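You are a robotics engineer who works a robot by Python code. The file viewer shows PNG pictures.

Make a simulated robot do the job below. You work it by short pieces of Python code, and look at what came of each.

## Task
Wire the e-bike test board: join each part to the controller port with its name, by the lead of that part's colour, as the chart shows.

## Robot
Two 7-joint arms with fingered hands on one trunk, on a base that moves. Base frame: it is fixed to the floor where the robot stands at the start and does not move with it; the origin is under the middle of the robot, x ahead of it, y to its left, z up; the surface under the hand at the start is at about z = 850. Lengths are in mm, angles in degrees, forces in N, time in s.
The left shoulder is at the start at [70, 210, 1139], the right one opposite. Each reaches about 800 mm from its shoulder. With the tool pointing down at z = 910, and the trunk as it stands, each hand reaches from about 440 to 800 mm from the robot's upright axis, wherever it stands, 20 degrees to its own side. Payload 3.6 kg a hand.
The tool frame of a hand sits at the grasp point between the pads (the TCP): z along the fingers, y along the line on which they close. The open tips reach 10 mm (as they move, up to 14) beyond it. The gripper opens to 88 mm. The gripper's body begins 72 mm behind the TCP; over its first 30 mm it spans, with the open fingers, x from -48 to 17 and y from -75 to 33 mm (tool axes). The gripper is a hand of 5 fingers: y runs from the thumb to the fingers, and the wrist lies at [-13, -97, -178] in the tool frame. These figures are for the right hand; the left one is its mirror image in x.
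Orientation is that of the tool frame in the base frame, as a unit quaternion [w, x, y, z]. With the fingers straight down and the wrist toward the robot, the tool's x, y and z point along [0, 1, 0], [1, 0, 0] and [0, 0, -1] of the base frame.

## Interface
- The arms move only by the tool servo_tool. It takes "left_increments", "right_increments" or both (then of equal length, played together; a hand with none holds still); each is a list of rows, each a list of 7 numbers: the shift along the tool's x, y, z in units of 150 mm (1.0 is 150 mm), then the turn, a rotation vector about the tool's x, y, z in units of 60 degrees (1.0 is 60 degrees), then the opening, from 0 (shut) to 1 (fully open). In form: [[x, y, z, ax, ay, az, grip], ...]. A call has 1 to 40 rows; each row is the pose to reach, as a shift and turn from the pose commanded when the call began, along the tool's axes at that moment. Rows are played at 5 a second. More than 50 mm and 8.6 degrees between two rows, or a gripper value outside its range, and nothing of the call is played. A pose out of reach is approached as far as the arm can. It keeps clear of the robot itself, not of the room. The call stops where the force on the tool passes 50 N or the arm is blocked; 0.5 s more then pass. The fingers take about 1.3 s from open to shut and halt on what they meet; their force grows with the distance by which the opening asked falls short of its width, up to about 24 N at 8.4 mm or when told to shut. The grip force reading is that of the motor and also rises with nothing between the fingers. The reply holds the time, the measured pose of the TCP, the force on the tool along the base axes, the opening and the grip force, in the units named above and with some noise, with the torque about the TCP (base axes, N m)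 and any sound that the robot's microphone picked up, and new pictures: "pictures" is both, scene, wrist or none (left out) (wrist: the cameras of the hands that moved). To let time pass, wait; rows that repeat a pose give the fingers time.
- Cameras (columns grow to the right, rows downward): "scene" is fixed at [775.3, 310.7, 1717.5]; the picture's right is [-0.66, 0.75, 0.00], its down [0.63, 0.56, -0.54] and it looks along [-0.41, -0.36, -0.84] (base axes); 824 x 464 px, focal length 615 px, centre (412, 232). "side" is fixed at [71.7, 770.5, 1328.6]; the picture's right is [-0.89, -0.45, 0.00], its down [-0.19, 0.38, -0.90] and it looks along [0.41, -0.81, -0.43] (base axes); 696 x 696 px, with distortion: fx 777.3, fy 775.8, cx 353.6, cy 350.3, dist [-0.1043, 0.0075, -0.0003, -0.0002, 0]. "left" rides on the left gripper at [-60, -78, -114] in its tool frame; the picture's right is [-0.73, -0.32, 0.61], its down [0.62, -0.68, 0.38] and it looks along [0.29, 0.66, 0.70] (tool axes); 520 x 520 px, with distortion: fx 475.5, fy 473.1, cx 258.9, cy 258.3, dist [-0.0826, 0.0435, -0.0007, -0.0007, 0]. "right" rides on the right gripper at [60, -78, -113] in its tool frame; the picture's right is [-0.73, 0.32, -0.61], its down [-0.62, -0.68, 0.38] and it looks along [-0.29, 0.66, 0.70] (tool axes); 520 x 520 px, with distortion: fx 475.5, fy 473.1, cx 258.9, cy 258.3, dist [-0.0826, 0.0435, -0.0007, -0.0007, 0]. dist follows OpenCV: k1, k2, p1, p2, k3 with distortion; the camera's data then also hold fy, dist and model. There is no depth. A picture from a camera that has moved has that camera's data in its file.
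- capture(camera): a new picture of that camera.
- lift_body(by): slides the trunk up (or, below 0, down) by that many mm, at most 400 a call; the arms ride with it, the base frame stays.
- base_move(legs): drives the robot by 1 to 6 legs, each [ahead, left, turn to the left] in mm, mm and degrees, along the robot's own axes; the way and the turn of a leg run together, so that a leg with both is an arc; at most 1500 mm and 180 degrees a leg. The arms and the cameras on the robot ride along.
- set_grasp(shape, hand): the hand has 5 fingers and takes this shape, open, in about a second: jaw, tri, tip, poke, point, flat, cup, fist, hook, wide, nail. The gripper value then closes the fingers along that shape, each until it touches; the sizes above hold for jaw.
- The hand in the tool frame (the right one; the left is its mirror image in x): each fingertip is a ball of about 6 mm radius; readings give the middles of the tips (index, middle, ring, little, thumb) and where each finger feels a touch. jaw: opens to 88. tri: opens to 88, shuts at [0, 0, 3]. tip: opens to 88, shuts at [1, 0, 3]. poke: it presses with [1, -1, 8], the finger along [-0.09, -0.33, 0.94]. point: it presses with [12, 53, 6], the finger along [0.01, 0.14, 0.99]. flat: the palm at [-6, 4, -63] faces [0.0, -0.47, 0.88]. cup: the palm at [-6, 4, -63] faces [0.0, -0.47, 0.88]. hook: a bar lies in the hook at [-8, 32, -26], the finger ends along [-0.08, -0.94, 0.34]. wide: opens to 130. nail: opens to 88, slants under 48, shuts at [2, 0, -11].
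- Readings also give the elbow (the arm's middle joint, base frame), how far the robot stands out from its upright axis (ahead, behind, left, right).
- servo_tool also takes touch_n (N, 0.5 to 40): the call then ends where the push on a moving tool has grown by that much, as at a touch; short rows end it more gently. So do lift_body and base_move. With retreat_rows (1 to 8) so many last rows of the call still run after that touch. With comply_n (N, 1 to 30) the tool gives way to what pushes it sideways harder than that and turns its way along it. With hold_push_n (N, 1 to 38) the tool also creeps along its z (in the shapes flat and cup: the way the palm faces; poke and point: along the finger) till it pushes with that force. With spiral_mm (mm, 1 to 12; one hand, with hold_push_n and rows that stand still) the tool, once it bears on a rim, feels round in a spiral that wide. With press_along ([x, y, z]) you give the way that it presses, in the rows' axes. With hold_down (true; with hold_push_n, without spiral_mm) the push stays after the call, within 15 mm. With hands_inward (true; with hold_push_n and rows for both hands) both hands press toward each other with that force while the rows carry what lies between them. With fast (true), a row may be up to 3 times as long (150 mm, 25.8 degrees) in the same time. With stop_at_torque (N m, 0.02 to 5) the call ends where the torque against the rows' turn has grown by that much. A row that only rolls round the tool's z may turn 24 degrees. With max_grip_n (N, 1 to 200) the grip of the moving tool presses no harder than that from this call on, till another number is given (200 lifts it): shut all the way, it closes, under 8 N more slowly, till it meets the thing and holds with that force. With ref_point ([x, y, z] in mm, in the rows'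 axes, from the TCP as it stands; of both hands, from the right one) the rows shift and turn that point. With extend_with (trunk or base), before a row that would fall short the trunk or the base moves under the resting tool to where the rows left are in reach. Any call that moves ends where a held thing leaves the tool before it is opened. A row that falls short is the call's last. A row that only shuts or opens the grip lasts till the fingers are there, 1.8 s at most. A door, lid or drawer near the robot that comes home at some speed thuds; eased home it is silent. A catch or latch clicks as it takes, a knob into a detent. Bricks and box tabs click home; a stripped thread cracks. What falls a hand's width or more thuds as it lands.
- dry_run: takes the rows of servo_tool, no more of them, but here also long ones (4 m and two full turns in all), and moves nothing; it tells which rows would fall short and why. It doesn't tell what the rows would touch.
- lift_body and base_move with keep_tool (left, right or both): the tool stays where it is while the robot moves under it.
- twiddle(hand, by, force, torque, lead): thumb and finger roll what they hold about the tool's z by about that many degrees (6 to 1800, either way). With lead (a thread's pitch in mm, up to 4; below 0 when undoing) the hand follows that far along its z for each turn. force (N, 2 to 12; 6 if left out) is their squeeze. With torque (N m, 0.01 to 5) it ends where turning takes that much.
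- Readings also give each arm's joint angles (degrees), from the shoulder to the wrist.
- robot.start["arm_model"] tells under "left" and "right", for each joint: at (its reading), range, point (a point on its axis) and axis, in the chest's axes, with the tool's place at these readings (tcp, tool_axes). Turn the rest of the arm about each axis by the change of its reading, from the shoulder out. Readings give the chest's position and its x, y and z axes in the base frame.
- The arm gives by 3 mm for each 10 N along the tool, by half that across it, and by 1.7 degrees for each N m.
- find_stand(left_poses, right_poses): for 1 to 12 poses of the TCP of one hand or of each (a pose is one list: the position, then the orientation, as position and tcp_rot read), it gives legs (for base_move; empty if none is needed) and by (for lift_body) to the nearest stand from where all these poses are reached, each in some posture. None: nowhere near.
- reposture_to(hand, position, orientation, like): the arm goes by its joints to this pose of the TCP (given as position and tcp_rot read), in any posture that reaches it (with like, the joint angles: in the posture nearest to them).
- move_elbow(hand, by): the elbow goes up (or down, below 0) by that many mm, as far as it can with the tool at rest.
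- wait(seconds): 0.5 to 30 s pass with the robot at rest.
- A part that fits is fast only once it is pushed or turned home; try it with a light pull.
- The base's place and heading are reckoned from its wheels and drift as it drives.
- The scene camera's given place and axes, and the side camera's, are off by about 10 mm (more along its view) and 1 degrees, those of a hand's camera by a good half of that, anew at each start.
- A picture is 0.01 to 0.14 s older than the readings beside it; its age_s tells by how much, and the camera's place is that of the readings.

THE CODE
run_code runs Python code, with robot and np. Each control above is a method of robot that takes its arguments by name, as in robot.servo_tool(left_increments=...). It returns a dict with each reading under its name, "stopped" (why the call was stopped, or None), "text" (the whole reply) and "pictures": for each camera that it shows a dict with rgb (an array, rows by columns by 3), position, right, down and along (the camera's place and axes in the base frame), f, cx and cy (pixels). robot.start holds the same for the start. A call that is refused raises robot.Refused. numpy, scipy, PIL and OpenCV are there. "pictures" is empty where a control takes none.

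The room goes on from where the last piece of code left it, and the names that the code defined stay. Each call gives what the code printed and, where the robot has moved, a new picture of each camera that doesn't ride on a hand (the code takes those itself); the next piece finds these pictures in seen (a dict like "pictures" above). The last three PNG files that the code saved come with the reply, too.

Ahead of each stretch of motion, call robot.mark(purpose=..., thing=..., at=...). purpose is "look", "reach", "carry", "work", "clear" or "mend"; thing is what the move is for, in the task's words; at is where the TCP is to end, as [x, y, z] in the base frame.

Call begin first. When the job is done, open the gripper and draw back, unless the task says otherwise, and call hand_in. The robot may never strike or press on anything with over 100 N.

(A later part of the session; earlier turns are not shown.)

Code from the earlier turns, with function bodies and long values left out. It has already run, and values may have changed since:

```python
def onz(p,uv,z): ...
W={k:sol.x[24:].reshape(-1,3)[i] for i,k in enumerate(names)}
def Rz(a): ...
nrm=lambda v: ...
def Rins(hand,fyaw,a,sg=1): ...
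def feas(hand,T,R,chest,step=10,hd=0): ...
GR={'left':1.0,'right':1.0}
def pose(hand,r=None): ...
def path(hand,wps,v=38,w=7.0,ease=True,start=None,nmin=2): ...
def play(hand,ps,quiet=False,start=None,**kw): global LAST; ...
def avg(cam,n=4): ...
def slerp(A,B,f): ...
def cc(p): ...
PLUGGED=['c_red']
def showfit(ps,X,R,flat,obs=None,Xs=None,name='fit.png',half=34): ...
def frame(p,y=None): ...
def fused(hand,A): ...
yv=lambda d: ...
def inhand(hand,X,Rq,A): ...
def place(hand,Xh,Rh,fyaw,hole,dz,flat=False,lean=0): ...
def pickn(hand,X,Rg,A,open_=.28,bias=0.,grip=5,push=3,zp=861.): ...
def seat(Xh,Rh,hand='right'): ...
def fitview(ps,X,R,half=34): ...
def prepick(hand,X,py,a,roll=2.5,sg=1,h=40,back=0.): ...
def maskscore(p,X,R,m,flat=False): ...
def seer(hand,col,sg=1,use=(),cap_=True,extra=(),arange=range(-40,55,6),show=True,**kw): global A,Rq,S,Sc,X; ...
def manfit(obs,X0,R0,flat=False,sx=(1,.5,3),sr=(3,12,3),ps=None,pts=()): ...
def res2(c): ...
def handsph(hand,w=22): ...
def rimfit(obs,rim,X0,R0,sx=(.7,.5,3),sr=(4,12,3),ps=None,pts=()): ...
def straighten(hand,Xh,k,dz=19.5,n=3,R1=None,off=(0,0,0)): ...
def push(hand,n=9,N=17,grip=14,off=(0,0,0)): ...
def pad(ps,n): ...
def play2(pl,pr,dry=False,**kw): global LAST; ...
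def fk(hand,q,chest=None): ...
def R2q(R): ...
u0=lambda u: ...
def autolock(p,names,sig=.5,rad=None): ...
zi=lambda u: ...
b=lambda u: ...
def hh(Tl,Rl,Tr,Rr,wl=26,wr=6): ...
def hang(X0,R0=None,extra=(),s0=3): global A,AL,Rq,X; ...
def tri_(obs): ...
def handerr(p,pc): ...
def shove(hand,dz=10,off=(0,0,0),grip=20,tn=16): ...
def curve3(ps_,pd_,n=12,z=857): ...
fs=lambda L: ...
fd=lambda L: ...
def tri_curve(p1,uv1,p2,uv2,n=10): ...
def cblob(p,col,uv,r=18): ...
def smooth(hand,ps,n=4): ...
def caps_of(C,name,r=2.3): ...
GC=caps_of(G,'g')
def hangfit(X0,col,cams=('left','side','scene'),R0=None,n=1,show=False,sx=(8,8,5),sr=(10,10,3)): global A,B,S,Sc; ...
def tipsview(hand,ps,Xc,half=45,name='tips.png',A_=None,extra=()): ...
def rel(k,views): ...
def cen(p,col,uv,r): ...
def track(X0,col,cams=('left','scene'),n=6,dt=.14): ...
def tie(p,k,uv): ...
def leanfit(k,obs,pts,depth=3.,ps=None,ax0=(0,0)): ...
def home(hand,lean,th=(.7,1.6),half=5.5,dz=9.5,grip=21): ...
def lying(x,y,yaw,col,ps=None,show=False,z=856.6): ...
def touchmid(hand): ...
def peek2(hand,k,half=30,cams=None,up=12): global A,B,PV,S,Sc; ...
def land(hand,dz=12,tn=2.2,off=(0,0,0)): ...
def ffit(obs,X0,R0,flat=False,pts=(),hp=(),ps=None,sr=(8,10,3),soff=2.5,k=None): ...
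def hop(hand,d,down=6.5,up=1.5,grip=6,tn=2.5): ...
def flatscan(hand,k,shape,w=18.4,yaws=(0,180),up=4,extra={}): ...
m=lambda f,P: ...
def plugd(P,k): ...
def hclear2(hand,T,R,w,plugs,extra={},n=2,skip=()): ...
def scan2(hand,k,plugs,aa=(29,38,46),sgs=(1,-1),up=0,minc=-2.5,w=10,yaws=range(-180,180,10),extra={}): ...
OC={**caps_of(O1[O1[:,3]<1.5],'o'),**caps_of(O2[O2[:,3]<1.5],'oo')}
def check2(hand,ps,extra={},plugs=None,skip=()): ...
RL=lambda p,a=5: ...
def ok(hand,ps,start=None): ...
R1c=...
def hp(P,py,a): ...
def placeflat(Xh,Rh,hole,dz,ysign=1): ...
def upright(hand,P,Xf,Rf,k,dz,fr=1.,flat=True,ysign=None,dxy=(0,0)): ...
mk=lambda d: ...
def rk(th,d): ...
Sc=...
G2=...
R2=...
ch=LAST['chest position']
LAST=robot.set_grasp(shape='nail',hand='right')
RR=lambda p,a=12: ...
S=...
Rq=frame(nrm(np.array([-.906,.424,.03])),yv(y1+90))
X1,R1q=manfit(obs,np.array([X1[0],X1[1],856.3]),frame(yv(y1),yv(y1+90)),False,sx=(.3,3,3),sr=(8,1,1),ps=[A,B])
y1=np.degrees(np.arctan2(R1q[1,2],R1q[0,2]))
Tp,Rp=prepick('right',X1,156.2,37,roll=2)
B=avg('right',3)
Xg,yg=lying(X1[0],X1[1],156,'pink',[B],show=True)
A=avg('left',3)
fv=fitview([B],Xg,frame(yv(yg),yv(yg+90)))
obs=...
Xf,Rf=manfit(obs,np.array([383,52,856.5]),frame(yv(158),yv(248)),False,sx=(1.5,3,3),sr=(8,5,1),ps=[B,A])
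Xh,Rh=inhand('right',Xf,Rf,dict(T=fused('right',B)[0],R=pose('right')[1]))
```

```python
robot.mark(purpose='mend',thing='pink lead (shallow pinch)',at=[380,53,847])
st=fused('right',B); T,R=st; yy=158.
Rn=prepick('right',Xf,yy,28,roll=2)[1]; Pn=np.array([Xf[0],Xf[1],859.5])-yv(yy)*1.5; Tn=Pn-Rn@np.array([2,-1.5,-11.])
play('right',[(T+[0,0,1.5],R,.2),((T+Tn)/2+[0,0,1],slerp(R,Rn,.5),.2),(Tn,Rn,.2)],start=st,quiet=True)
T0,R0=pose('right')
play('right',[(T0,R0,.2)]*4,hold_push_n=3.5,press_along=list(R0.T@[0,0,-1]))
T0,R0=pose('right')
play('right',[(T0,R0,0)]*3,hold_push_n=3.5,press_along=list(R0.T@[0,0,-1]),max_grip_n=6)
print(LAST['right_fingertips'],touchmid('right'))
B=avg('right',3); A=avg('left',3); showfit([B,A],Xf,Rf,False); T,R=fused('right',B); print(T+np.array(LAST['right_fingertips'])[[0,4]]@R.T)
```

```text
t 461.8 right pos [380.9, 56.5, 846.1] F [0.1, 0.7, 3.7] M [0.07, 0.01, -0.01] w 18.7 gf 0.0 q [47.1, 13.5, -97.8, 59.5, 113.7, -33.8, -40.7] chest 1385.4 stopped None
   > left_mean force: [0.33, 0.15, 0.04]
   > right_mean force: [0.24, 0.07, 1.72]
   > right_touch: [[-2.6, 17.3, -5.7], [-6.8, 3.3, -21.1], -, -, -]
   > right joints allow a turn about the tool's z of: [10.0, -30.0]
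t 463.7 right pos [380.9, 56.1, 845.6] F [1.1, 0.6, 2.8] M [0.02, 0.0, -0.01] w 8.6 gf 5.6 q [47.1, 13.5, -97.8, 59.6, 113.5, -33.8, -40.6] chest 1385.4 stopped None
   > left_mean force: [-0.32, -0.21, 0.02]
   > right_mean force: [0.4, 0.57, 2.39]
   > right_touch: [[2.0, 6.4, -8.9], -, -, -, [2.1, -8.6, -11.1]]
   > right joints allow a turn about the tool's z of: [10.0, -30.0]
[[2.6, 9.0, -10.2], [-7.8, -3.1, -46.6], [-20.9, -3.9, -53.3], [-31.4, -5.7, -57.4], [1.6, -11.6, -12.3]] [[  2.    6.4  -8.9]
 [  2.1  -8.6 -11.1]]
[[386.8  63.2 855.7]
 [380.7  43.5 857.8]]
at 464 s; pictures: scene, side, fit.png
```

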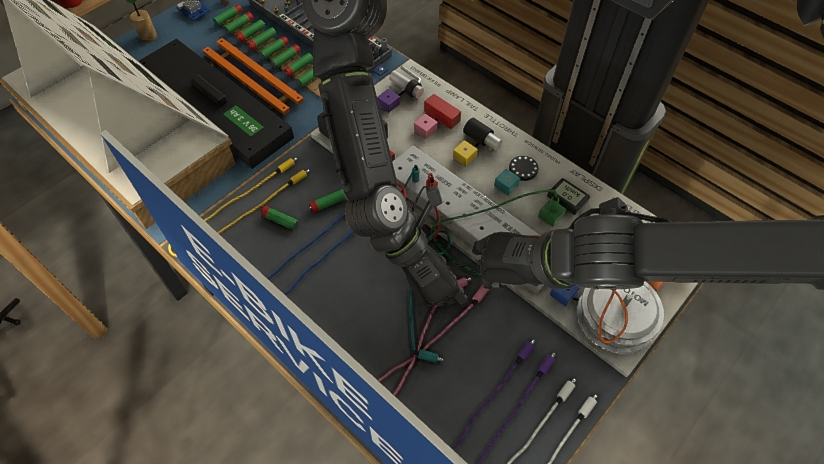

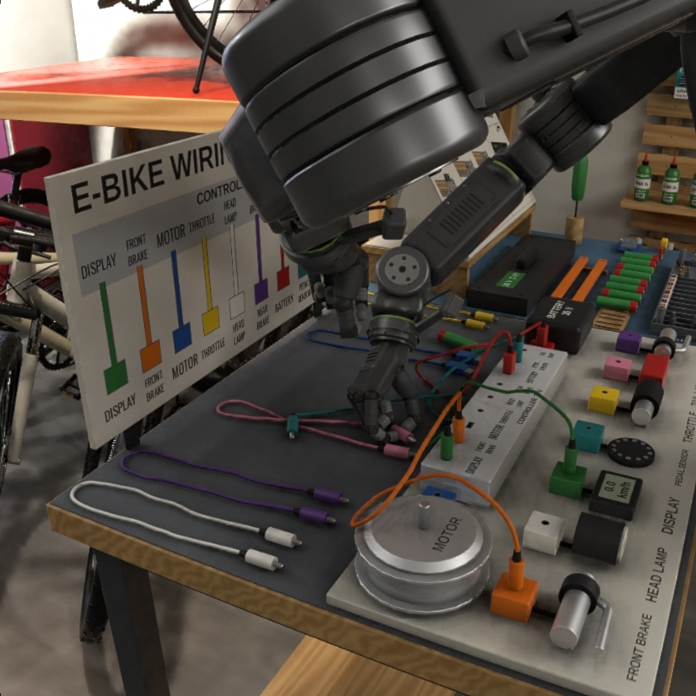

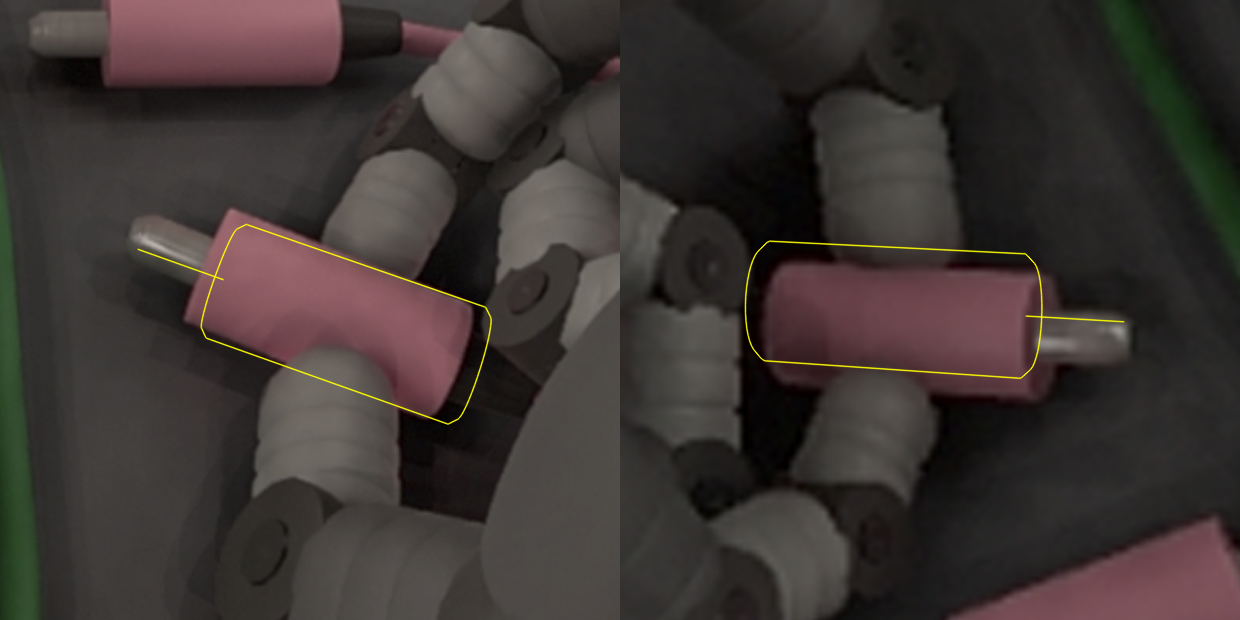

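```python
T,R=fused('right',B); p=R.T@yv(157); Rh=frame(p,np.array([0,1.,0])); Xh=np.array(LAST['right_fingertips'])[[0,4]].mean(0)+p*4.2; seat(Xh,Rh)
Ti,Ri=place('right',Xh,Rh,10,W['c_pink'],7)
ex={**caps_of(G2[3:],'g2_'),**caps_of(R2[3:11],'r2_'),**caps_of(R1c[:6],'r1'),**OC,**GC}
print(hclear2('right',Ti-[0,0,17],Ri,10,PLUGGED,{},4))
ps=smooth('right',path('right',[(T+[4,-6,50],R,0),((385,-50,975),slerp(R,Ri,.3),0),((320,-140,995),slerp(R,Ri,.8),0),(Ti+[0,0,45],Ri,0),(Ti,Ri,0)],v=24,w=6.5),3)
check2('right',ps,ex,skip=('mat',)); print(min(hh(*pose('left'),p_,R_) for p_,R_,g in ps))
if ok('right',ps):
    robot.mark(purpose='carry',thing='pink lead to the controller port TAIL LAMP',at=[float(x) for x in Ti-[0,0,17]])
    play('right',ps,max_grip_n=7); print(LAST['right_fingertips'])
    mp=peek2('right','c_pink',half=32,up=18)
```

```text
a 28.0 tips along pin [-3.1 -5.3] plug axis beyond tips [-0.6  0.6]
[(1.8, 'in_c_teal', 27), (4.5, 'in_p_red', 18), (11.0, 'ctl', 0), (19.5, 'p_purple', 79)]
right 23 margin [37, 38, 41, 42, 42, 43, 44, 39, 33, 28, 24, 20, 17, 15, 13, 13, 14, 17, 20, 25, 28, 30, 31]
  clear [((5.2, 'in_c_teal', 3), 22), ((6.4, 'in_c_teal', 3), 21), ((9.1, 'in_c_teal', 3), 20), ((15.0, 'g2_0', 14), 0)]
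69.8
every row is in reach
t 469.5 right pos [306.2, -149.3, 926.4] F [0.1, -0.1, 0.0] M [0.0, -0.02, 0.02] w 7.6 gf 3.1 q [-2.8, 61.7, -66.9, 112.2, -110.3, -18.3, 66.2] chest 1386.2 stopped None
   > right_touch: [[3.5, 5.0, -10.1], -, -, -, [2.1, -6.5, -11.0]]
   > right joints allow a turn about the tool's z of: [280.0, 0.0]
[[2.0, 9.0, -10.5], [-8.6, -2.6, -44.6], [-20.8, -5.0, -52.0], [-31.4, -5.7, -57.4], [1.6, -11.6, -12.3]]
right c_pink [147. 240.] right c_teal [277.  54.] side c_pink [914. 471.] side c_teal [813. 613.] side p_red [1135.  400.] scene c_pink [1552.  422.] scene c_teal [1814.  613.] scene p_red [1264.  172.]
at 470 s; pictures: scene, side, peek.png
```

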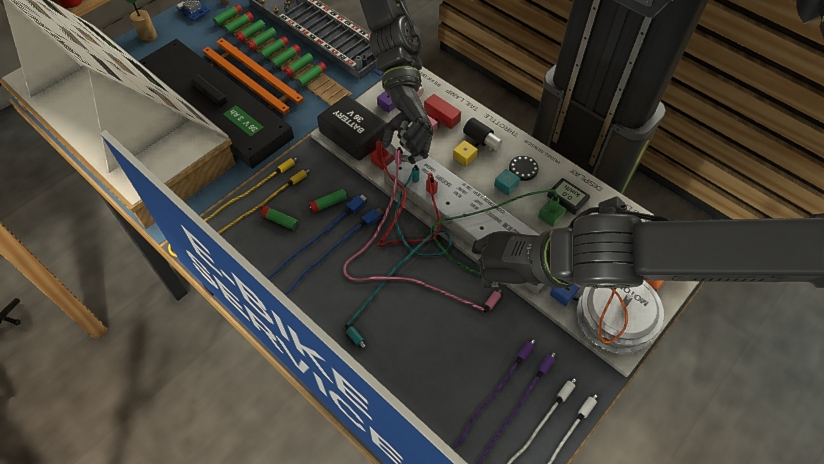

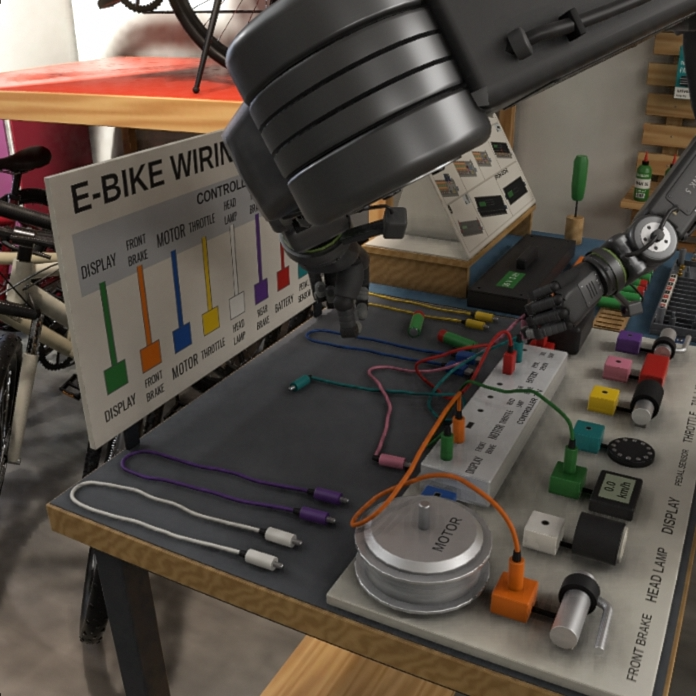

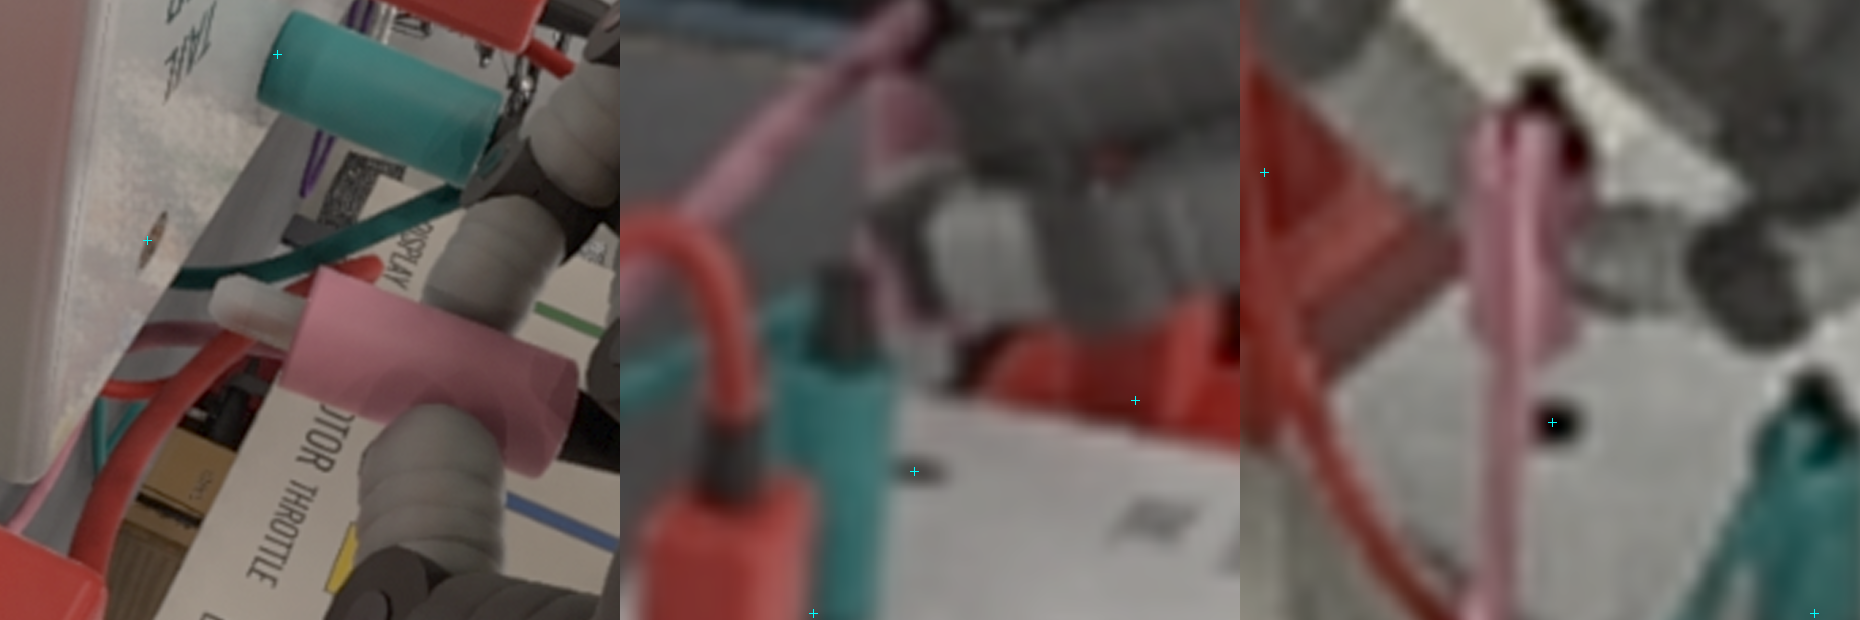

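```python
T,R=fused('right',B); Xw=T+R@Xh; Rw=R@Rh
obs=[(B,'b',m(mp[0],[(322,266),(360,278),(410,296),(520,339),(560,353),(578,372),(572,420),(548,468),(520,467),(370,420),(320,402),(281,385),(290,350),(308,298)])),
     (B,'p',m(mp[0],[(209,302),(222,281),(250,281),(295,294),(218,325),(250,338),(285,348)])),
     (Sc,'b',m(mp[2],[(1466,170),(1468,240),(1472,310),(1590,190),(1578,325),(1555,352)])),(S,'b',m(mp[1],[(872,110),(866,160),(955,120)]))]
pts=[(Sc,mp[2](1541,88),-23,.8)]
hp_=[(B,mp[0](152,241),W['c_pink'],.6)]
Xf,Rf,off=ffit(obs,Xw,Rw,False,pts=pts,hp=hp_,ps=[B,S,Sc],k='c_pink'); print((Rf[:,2]*57.3).round(1))
```

```text
ffit [ 0.2 -0.8  2.4  5.7  3.3 -0.  -4.2 -4.1  0.8] res [ 1.6  1.3  1.3 -0.5 -0.4 -1.   0.2 -0.2 -1.9  0.9  0.8  0.  -0.4  0.   0.  -1.2 -1.5  0.1 -0.2  0.1 -1.1  1.1  0.1 -0.8 -1.9 -1.1  0.2 -1.  -0.1 -8.   0.3  0.3  0.1
 -0.6] axis [-0.  -0.1 -1. ]
   ball-hole [ 0.6 -2.9 11.1] centre [ 1.4 -0.6 32.3]
[ -2.2  -6.3 -56.9]
at 470 s; pictures: fit.png
```

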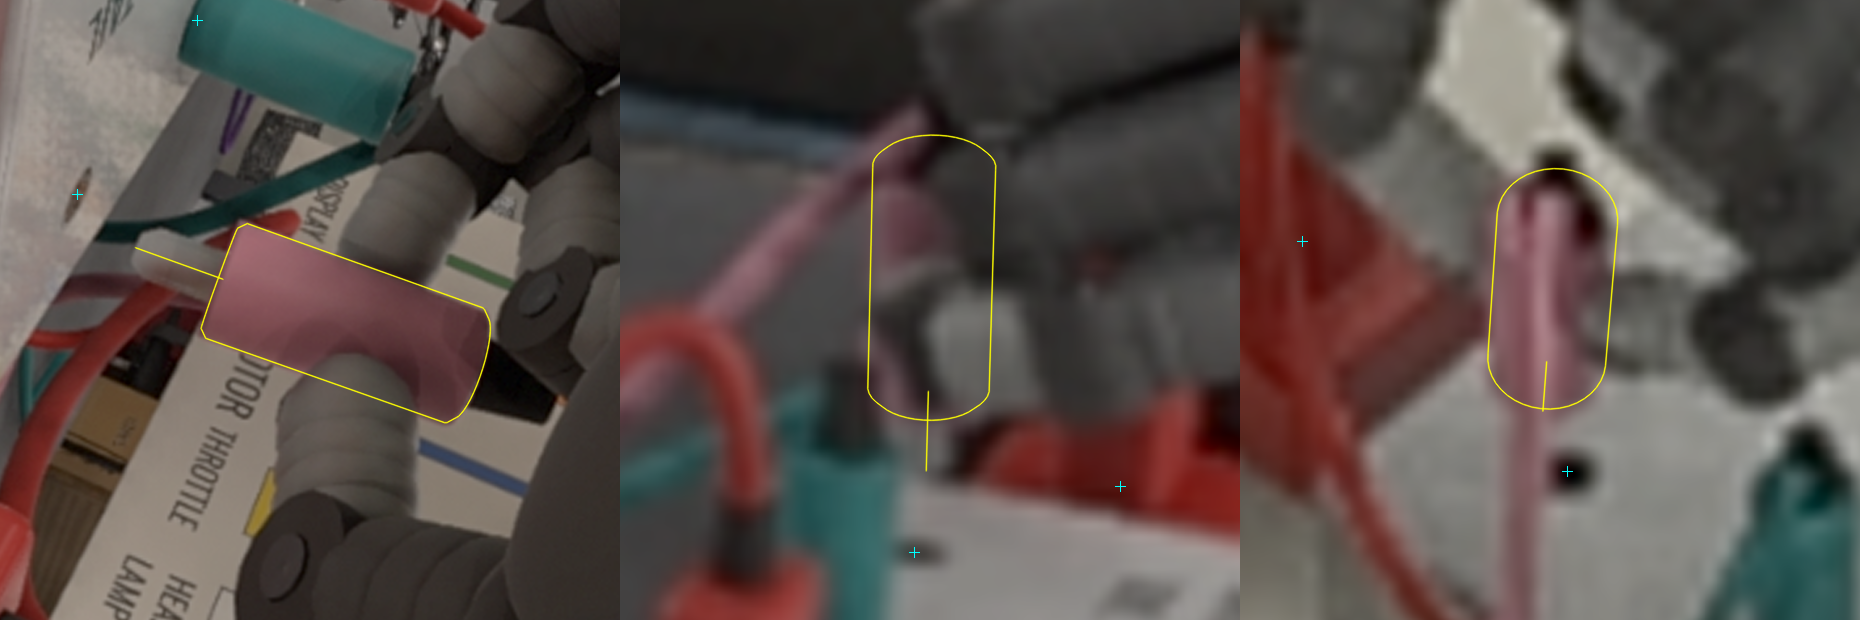

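```python
obs[3]=(S,'b',m(mp[1],[(872,110),(866,160),(858,240)])); obs.append((S,'p',m(mp[1],[(893,375),(950,370)])))
Xf,Rf,off=ffit(obs,Xw,Rw,False,pts=pts,hp=hp_,ps=[B,S,Sc],k='c_pink',soff=1.8); print((Rf[:,2]*57.3).round(1))
Tn,Rn,st=upright('right',B,Xf,Rf,'c_pink',-1.,fr=1.,flat=False); print(Tn-st[0],hclear2('right',Tn+off-[0,0,8],Rn,10,PLUGGED,{},4))
```

```text
ffit [ 0.1 -0.9  2.3  4.9  2.  -0.  -3.9 -3.9  0.7] res [ 1.5  1.3  1.2 -0.6 -0.5 -1.1  0.5 -0.4 -2.1  0.8  0.7 -0.1 -0.3  0.2 -0.1 -1.3 -1.5  0.1 -0.2  0.1 -1.1  1.1  0.1 -0.9 -1.9 -1.3 -0.2 -0.6  0.   0.8  0.2  0.1  0.3
 -0.1  0.1 -0.6] axis [-0.  -0.1 -1. ]
   ball-hole [ 1.  -2.5 11. ] centre [ 1.4 -0.6 32.2]
[ -1.1  -5.3 -57. ]
[-1.4  0.7 -8.6] [(0.3, 'in_p_red', 17), (5.3, 'p_purple', 79), (8.2, 'in_c_teal', 3), (11.1, 'ctl', 12)]
at 470 s; pictures: fit.png
```

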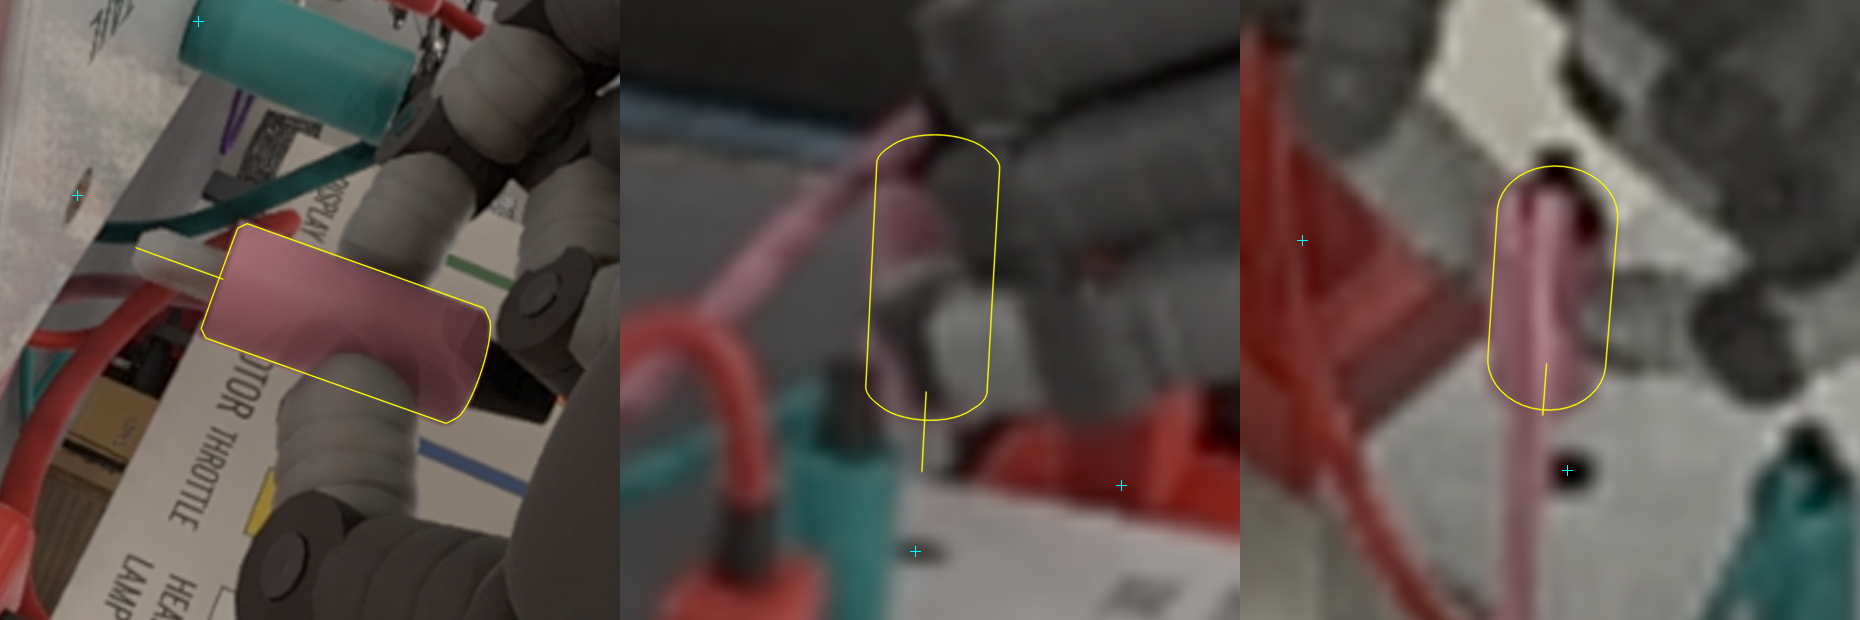

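```python
robot.mark(purpose='work',thing='pink lead into the TAIL LAMP port',at=[float(x) for x in Ti-[0,0,17]])
Tn,Rn,st=upright('right',B,Xf+[.2,-.3,0],Rf,'c_pink',0.,fr=.9,flat=False)
ps=[(st[0]+(Tn+[0,0,4]-st[0])*.5,slerp(st[1],Rn,.5),0),(Tn+[0,0,3.5],Rn,0),(Tn+[0,0,.5],Rn,0),(Tn+[0,0,-2.5],Rn,0),(Tn+[0,0,-5],Rn,0)]
play('right',ps,start=st,touch_n=2.5,max_grip_n=7); print('moved',pose('right')[0]-Tn,LAST['right_fingertips'])
mp=peek2('right','c_pink',half=28,up=14)
```

```text
t 471.3 right pos [303.2, -148.3, 917.7] F [0.4, -0.6, 0.3] M [-0.01, 0.01, -0.01] w 7.4 gf 3.2 q [2.4, 60.4, -74.7, 106.8, -121.2, -26.3, 79.6] chest 1386.2 stopped stopped in row 5 (right hand): the force on the tool changed by as much as was asked; the commanded pose now lies on the row's line, as far along as the tool got
   > right_touch: [[1.8, 5.0, -9.5], -, -, -, [1.5, -6.8, -11.4]]
   > right joints allow a turn about the tool's z of: [150.0, -10.0]
   > stopped in row 5 (right hand): the force on the tool changed by as much as was asked; the commanded pose now lies on the row's line, as far along as the tool got
moved [-1.5 -0.5 -1.8] [[2.0, 9.0, -10.5], [-7.0, -2.5, -45.9], [-20.8, -5.0, -52.0], [-31.4, -5.7, -57.4], [1.6, -11.6, -12.3]]
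right c_pink [162. 255.] right c_teal [267.  18.] side c_pink [916. 453.] side c_teal [801. 615.] side p_red [1169.  372.] scene c_pink [1552.  409.]
at 471 s; pictures: scene, side, peek.png
```

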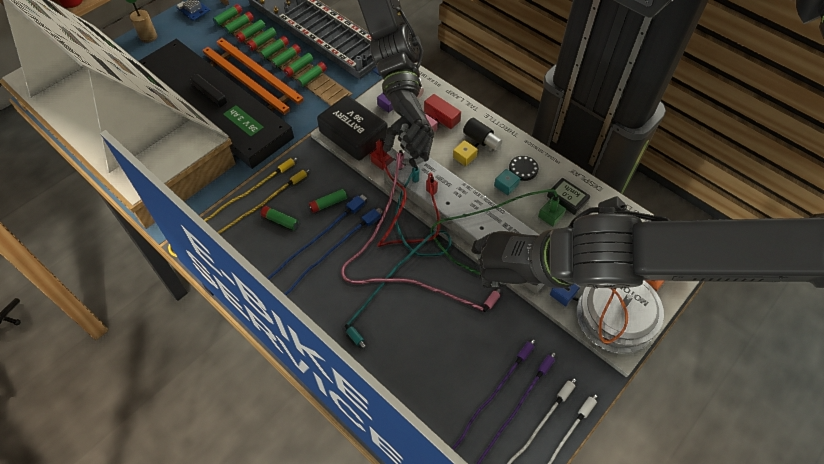

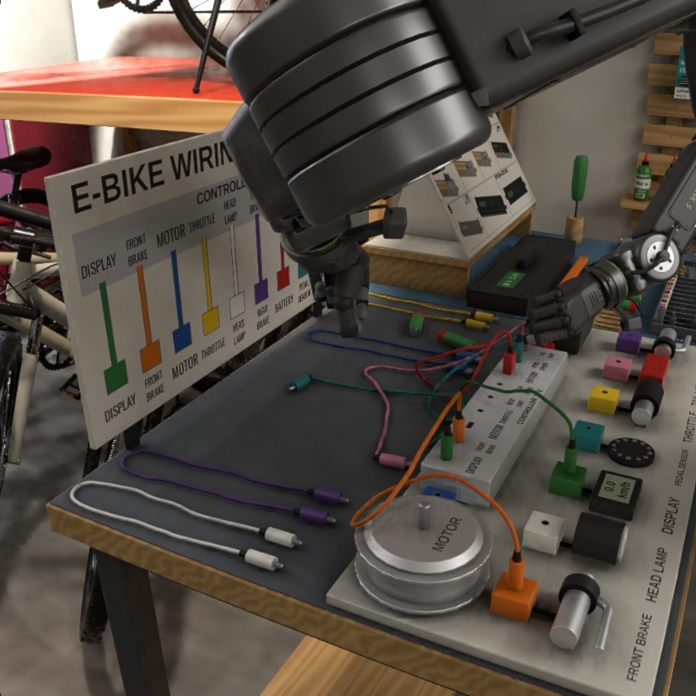

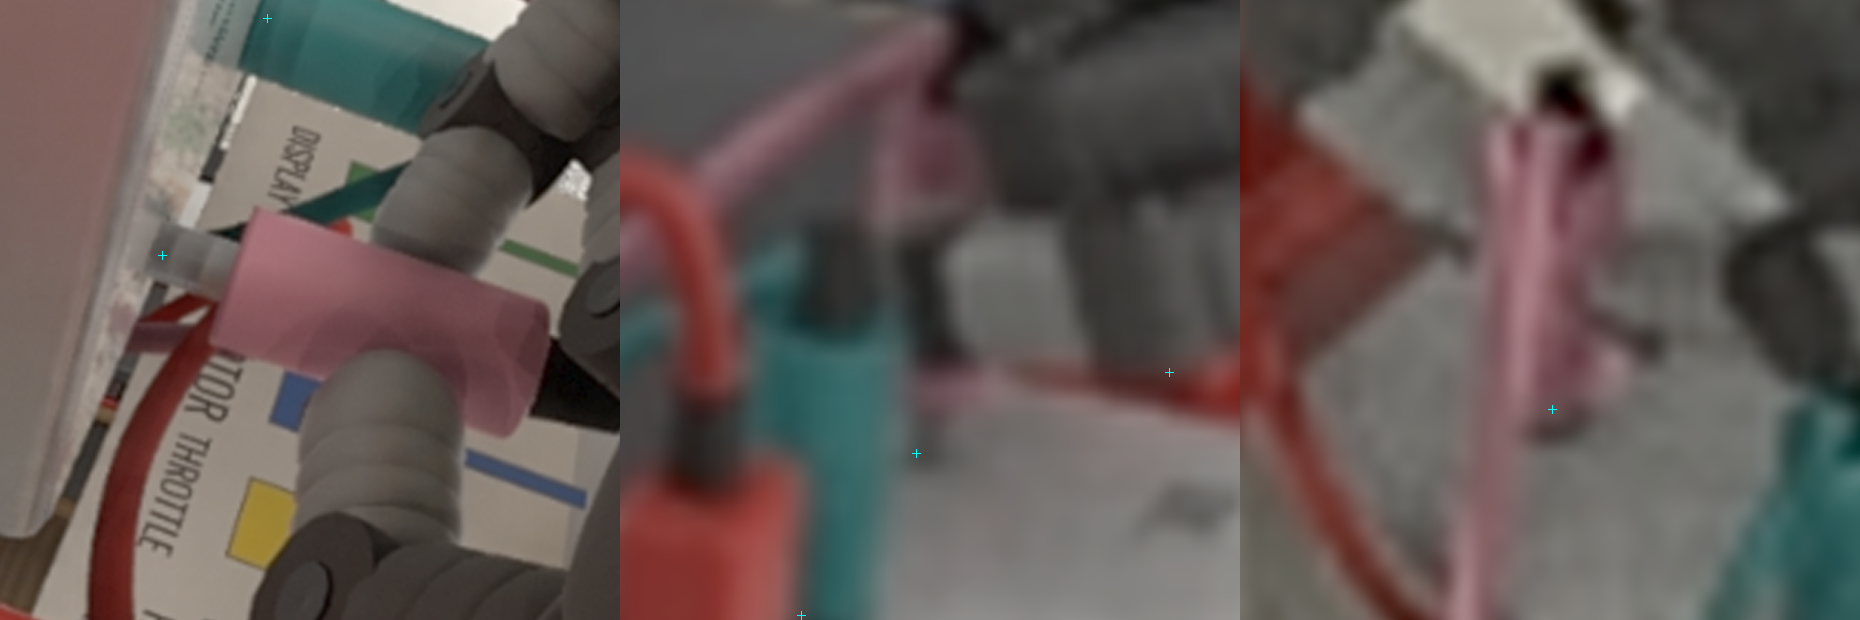

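```python
T,R=fused('right',B); Xh,Rh=st[1].T@(Xf-st[0]),st[1].T@Rf; Xw=T+R@Xh; Rw=R@Rh
obs=[(B,'b',m(mp[0],[(257,207),(300,220),(360,240),(480,283),(530,300),(548,320),(541,380),(514,434),(490,434),(320,379),(260,359),(210,341),(222,300),(242,240)])),
     (B,'p',m(mp[0],[(185,228),(230,240),(170,281),(212,295)])),
     (Sc,'b',m(mp[2],[(1482,170),(1476,250),(1622,180),(1612,250)])),(S,'b',m(mp[1],[(876,160),(868,205)])),(S,'p',m(mp[1],[(948,440)]))]
pts=[(Sc,mp[2](1566,87),-23,.8)]
hp_=[(B,mp[0](168,252),W['c_pink'],.6)]
Xf,Rf,off=ffit(obs,Xw,Rw,False,pts=pts,hp=hp_,ps=[B,S,Sc],k='c_pink',soff=1.8); print((Rf[:,2]*57.3).round(1))
```

```text
ffit [ 1.2  0.4 -1.2  0.8 -0.6  0.  -2.3 -2.7 -0.2] res [ 0.2  0.3  0.5 -0.3 -0.3 -1.3  0.4 -0.  -1.2 -0.1  0.1  0.5 -0.6 -0.2 -2.3 -0.8 -1.8 -2.   0.1  0.8 -1.2 -2.2 -0.6 -0.1 -0.5 -0.5  0.6  0.1 -0.6] axis [ 0. -0. -1.]
   ball-hole [-0.1 -0.  -0.9] centre [-0.3  0.5 20.4]
[  0.6  -1.3 -57.3]
at 471 s; pictures: fit.png
```

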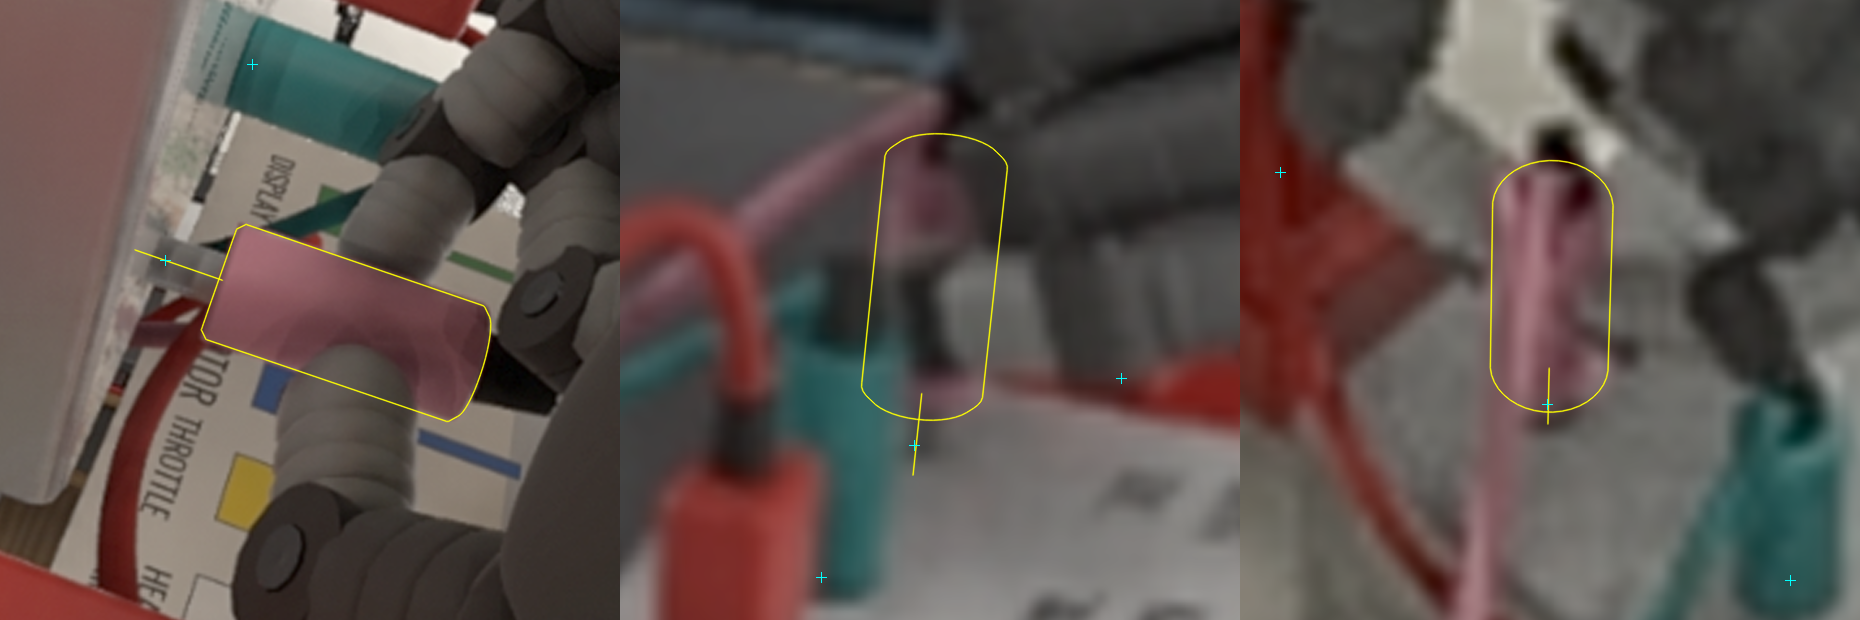

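```python
r=home('right',(-.2,.5),half=4.5); print(r)
```

```text
t 472.8 right pos [302.6, -149.7, 913.8] F [-0.7, 0.6, 5.2] M [0.0, 0.06, -0.04] w 7.1 gf 8.9 q [2.9, 60.0, -75.3, 105.7, -122.1, -26.9, 80.6] chest 1386.7 stopped None
   > right_touch: [[3.8, 6.1, -10.3], -, -, -, [1.4, -6.3, -11.3]]
   > right joints allow a turn about the tool's z of: [150.0, -20.0]
t 473.8 right pos [304.8, -150.4, 905.9] F [-0.9, 1.5, 11.3] M [-0.01, 0.14, 0.0] w 6.7 gf 21.3 q [3.7, 59.2, -76.4, 103.8, -123.4, -27.9, 82.2] chest 1387.0 stopped None
   > right_touch: [[2.1, 6.3, -9.2], -, -, -, [2.8, -7.4, -10.5]]
   > right joints allow a turn about the tool's z of: [140.0, -20.0]
   > heard: snap
[[2.0, 9.0, -10.5], [-7.3, -2.7, -49.6], [-21.0, -3.7, -54.8], [-30.9, -3.9, -59.1], [0.5, -9.8, -11.9]]
True
at 474 s; pictures: scene, side
```

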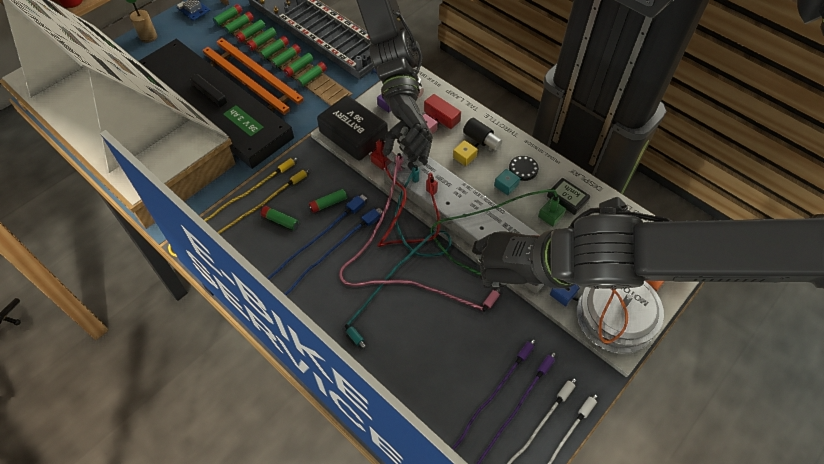

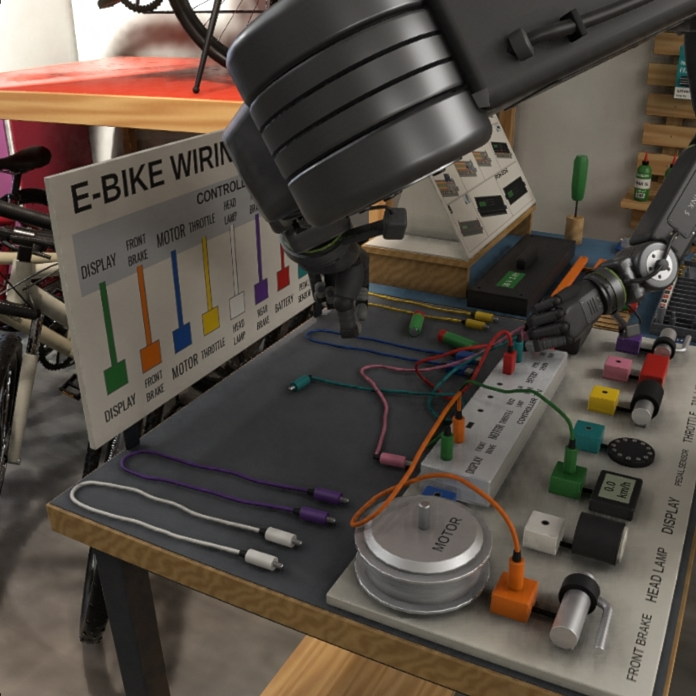

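```python
PLUGGED.append('c_pink')
A=avg('left',3); S=avg('side',5); Sc=avg('scene',5); g=onz(cc(Sc),(492,298),856.5); X2,y2=lying(g[0],g[1],183,'pink',[A,S,Sc]); print(X2,y2)
Tp,Rp=prepick('left',X2,y2,28,roll=2,h=34)
print(feas('left',Tp-[0,0,38],Rp,ch,15)[0],hclear2('left',Tp-[0,0,38],Rp,24,PLUGGED,ex,4,('mat',)))
T,R=pose('right'); f=nrm(R[:,2]*[1,1,0]); Rw_=Rins('right',5,60,1)
pr=[(T+[0,0,3],R,0),(T+[0,0,4],R,.1),(T+[0,0,4],R,.17),(T+[0,0,9]-f*3,R,.17),(T+[0,0,20]-f*10,R,.17)]
GR['right']=.17; pr+=path('right',[(T+[0,-20,65]-f*30,R,.25),((260,-380,1020),slerp(R,Rw_,.7),.3),((250,-490,1020),Rw_,.3)],v=38,start=(pr[-1][0],R)); GR['right']=0
pl=path('left',[(Tp+[8,8,60],Rp,.28),(Tp,Rp,.28)],v=12,w=3)
check2('left',pl,ex); check2('right',pr[4:]); play2(pl,pr,dry=True)
```

```text
autofit [ 0.   0.6 -2.6 -3.2  0.2 -0.1] n [31, 22, 23] medres 0.2 X [365.3 110.  856.6] axis [-1.  -0.1 -0. ] tip [341.5 107.5 856.5]
[365.3 110.  856.6] -173.83805278860032
33.19516414916808 [(13.0, 'g2_2', 3), (13.8, 'g2_1', 3), (15.1, 'g2_3', 2), (26.8, 'g2_0', 3)]
left 15 margin [33, 36, 37, 38, 38, 39, 37, 34, 32, 32, 33, 33, 33, 33, 34]
  clear [((25.0, 'g2_3', 0), 14), ((27.8, 'g2_3', 0), 13), ((33.7, 'g2_4', 0), 12), ((41.7, 'g2_4', 0), 11)]
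right 13 margin [35, 31, 26, 23, 22, 23, 24, 26, 30, 35, 37, 33, 31]
  clear [((3.2, 'in_c_pink', 0), 0), ((11.6, 'in_c_pink', 0), 1), ((38.9, 'in_c_pink', 0), 2), ((57.6, 'in_p_red', 0), 3)]
17 ['every row is in reach', 'left fingertips at the last pose, as now bent (base frame): [[368.0, 90.0, 892.0], [387.0, 114.0, 916.0], [402.0, 119.0, 915.0], [413.0, 120.0, 916.0], [365.0, 129.0, 896.0]]', 'right fingertips at the last pose, as now bent (base frame): [[241.0, -484.0, 1023.0], [232.0, -496.0, 1062.0], [241.0, -497.0, 1074.0], [248.0, -496.0, 1083.0], [244.0, -503.0, 1026.0]]']
at 474 s; pictures: scene, side
```

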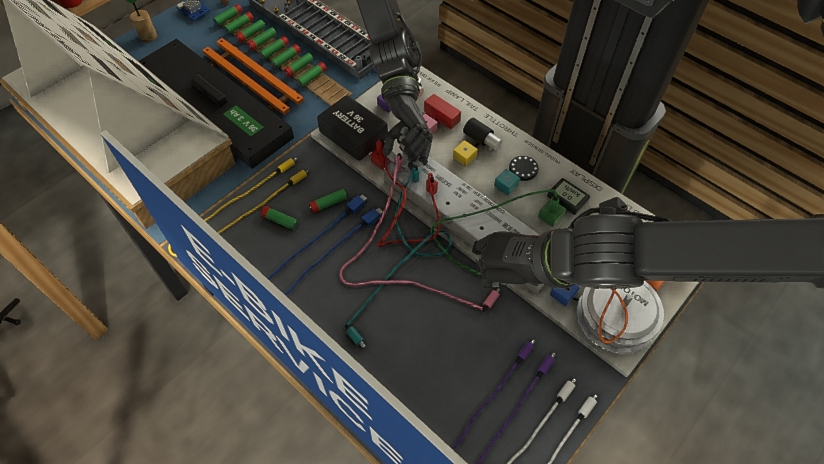

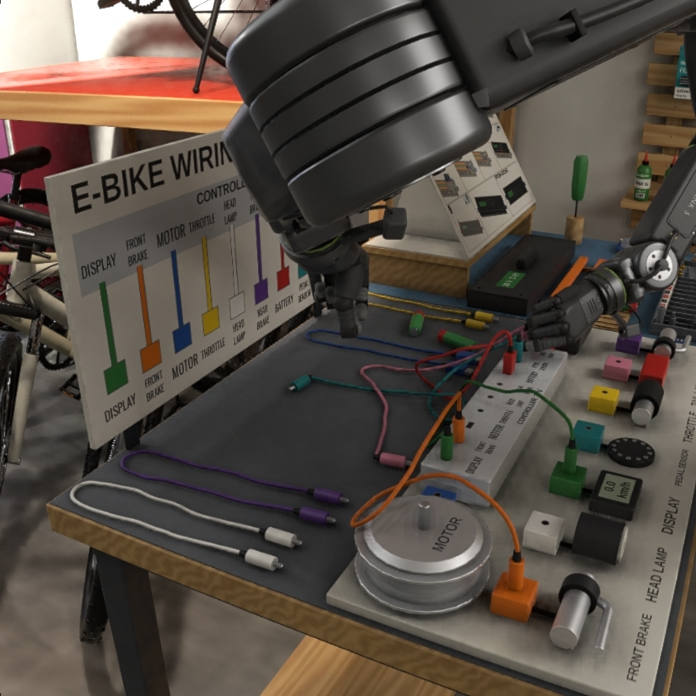

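```python
pr=pr[:3]+[pr[2]]+pr[3:]
robot.mark(purpose='reach',thing='pink lead (second plug), while the right hand clears the port',at=[float(x) for x in Tp-[0,0,38]])
play2(pl,pr)
A=avg('left',3); X2,y2=lying(X2[0],X2[1],y2,'pink',[A],show=True); print(X2,y2)
```

```text
t 478.3 left pos [362.5, 108.9, 883.8] F [0.3, -0.3, 0.3] M [-0.01, 0.01, 0.02] w 25.5 gf 0.0 q [46.8, 36.6, -89.5, 75.1, -67.8, 54.0, 122.4] chest 1386.1 stopped None
   > left joints allow a turn about the tool's z of: [40.0, -30.0]
   > right joints allow a turn about the tool's z of: [80.0, -140.0]
t 478.3 right pos [250.1, -491.8, 1014.6] F [-1.5, -0.3, 0.1] M [0.02, 0.03, -0.03] w 26.8 gf 0.1 q [-32.1, 110.8, -50.7, 93.8, -149.1, -54.4, 151.9] chest 1386.1 stopped None
   > left joints allow a turn about the tool's z of: [40.0, -30.0]
   > right joints allow a turn about the tool's z of: [80.0, -140.0]
autofit [ 0.8 -0.4 -2.3  0.6 -0.9 -0. ] n [37] medres 0.74 X [367.6 110.6 855.8] axis [-1.  -0.1  0. ] tip [343.7 108.3 856.2]
[367.6 110.6 855.8] -174.4872078886885
at 478 s; pictures: scene, side, fit.png
```

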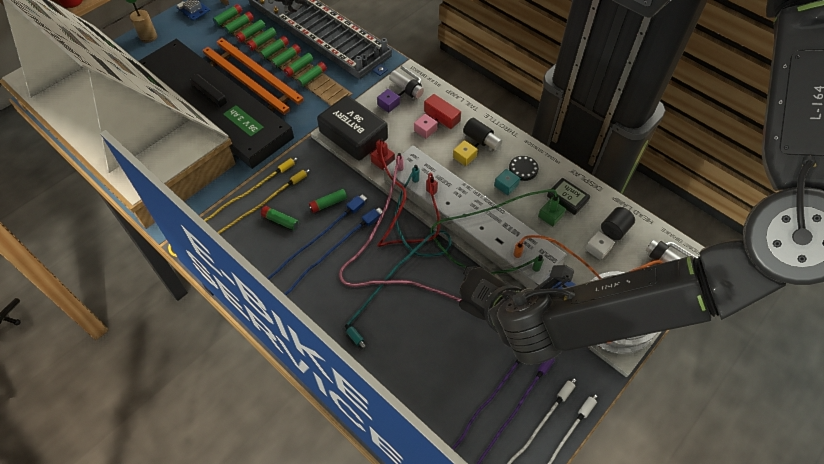

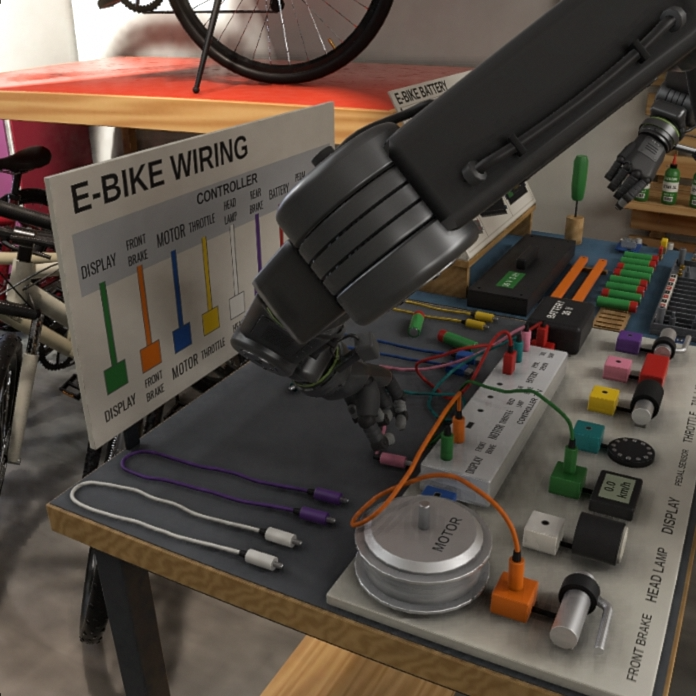

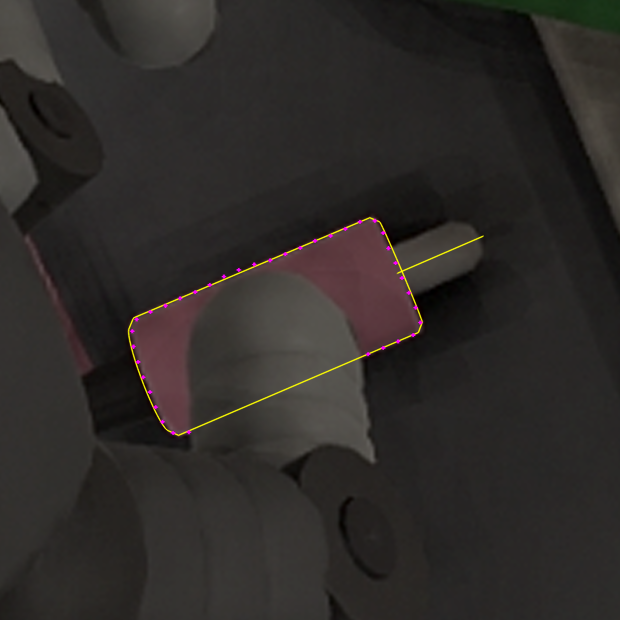

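```python
Rp=prepick('left',X2,y2,28,roll=2)[1]
pickn('left',X2-yv(y2)*3,Rp,A,open_=.25,grip=6,push=3.5,zp=860.); print(LAST['left_fingertips'],touchmid('left'))
A=avg('left',3); T,R=fused('left',A); print(T+np.array(LAST['left_fingertips'])[[0,4]]@R.T); showfit([A],X2,frame(yv(y2),yv(y2+90)),False)
```

```text
t 481.1 left pos [365.7, 111.0, 845.4] F [-0.7, 0.5, 3.5] M [-0.05, -0.02, 0.0] w 22.0 gf 0.1 q [43.5, 30.9, -88.0, 63.1, -65.3, 55.6, 113.7] chest 1386.2 stopped None
   > left_mean force: [0.18, 0.17, 1.85]
   > left_touch: [[2.8, 16.8, -5.7], [9.0, 1.7, -20.2], -, -, -]
   > right_mean force: [0.01, 0.24, 0.15]
   > left joints allow a turn about the tool's z of: [30.0, -30.0]
t 482.6 left pos [364.4, 110.2, 845.3] F [1.1, -0.3, 1.3] M [0.0, -0.01, -0.03] w 10.0 gf 2.7 q [43.4, 30.9, -88.1, 62.9, -65.3, 55.6, 113.7] chest 1386.1 stopped None
   > left_mean force: [0.52, -0.57, 2.56]
   > left_touch: [[-0.8, 8.6, -8.8], -, -, -, [-1.5, -8.1, -11.3]]
   > right_mean force: [-0.09, -0.03, -0.37]
   > left joints allow a turn about the tool's z of: [30.0, -30.0]
[[-2.9, 9.2, -10.7], [6.9, -2.9, -44.3], [20.5, -6.1, -51.0], [30.1, -6.3, -54.3], [-2.2, -12.4, -12.2]] [[ -0.8   8.6  -8.8]
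 [ -1.5  -8.1 -11.3]]
[[369.1 101.6 855.6]
 [368.3 123.2 857.4]]
at 483 s; pictures: scene, side, fit.png
```

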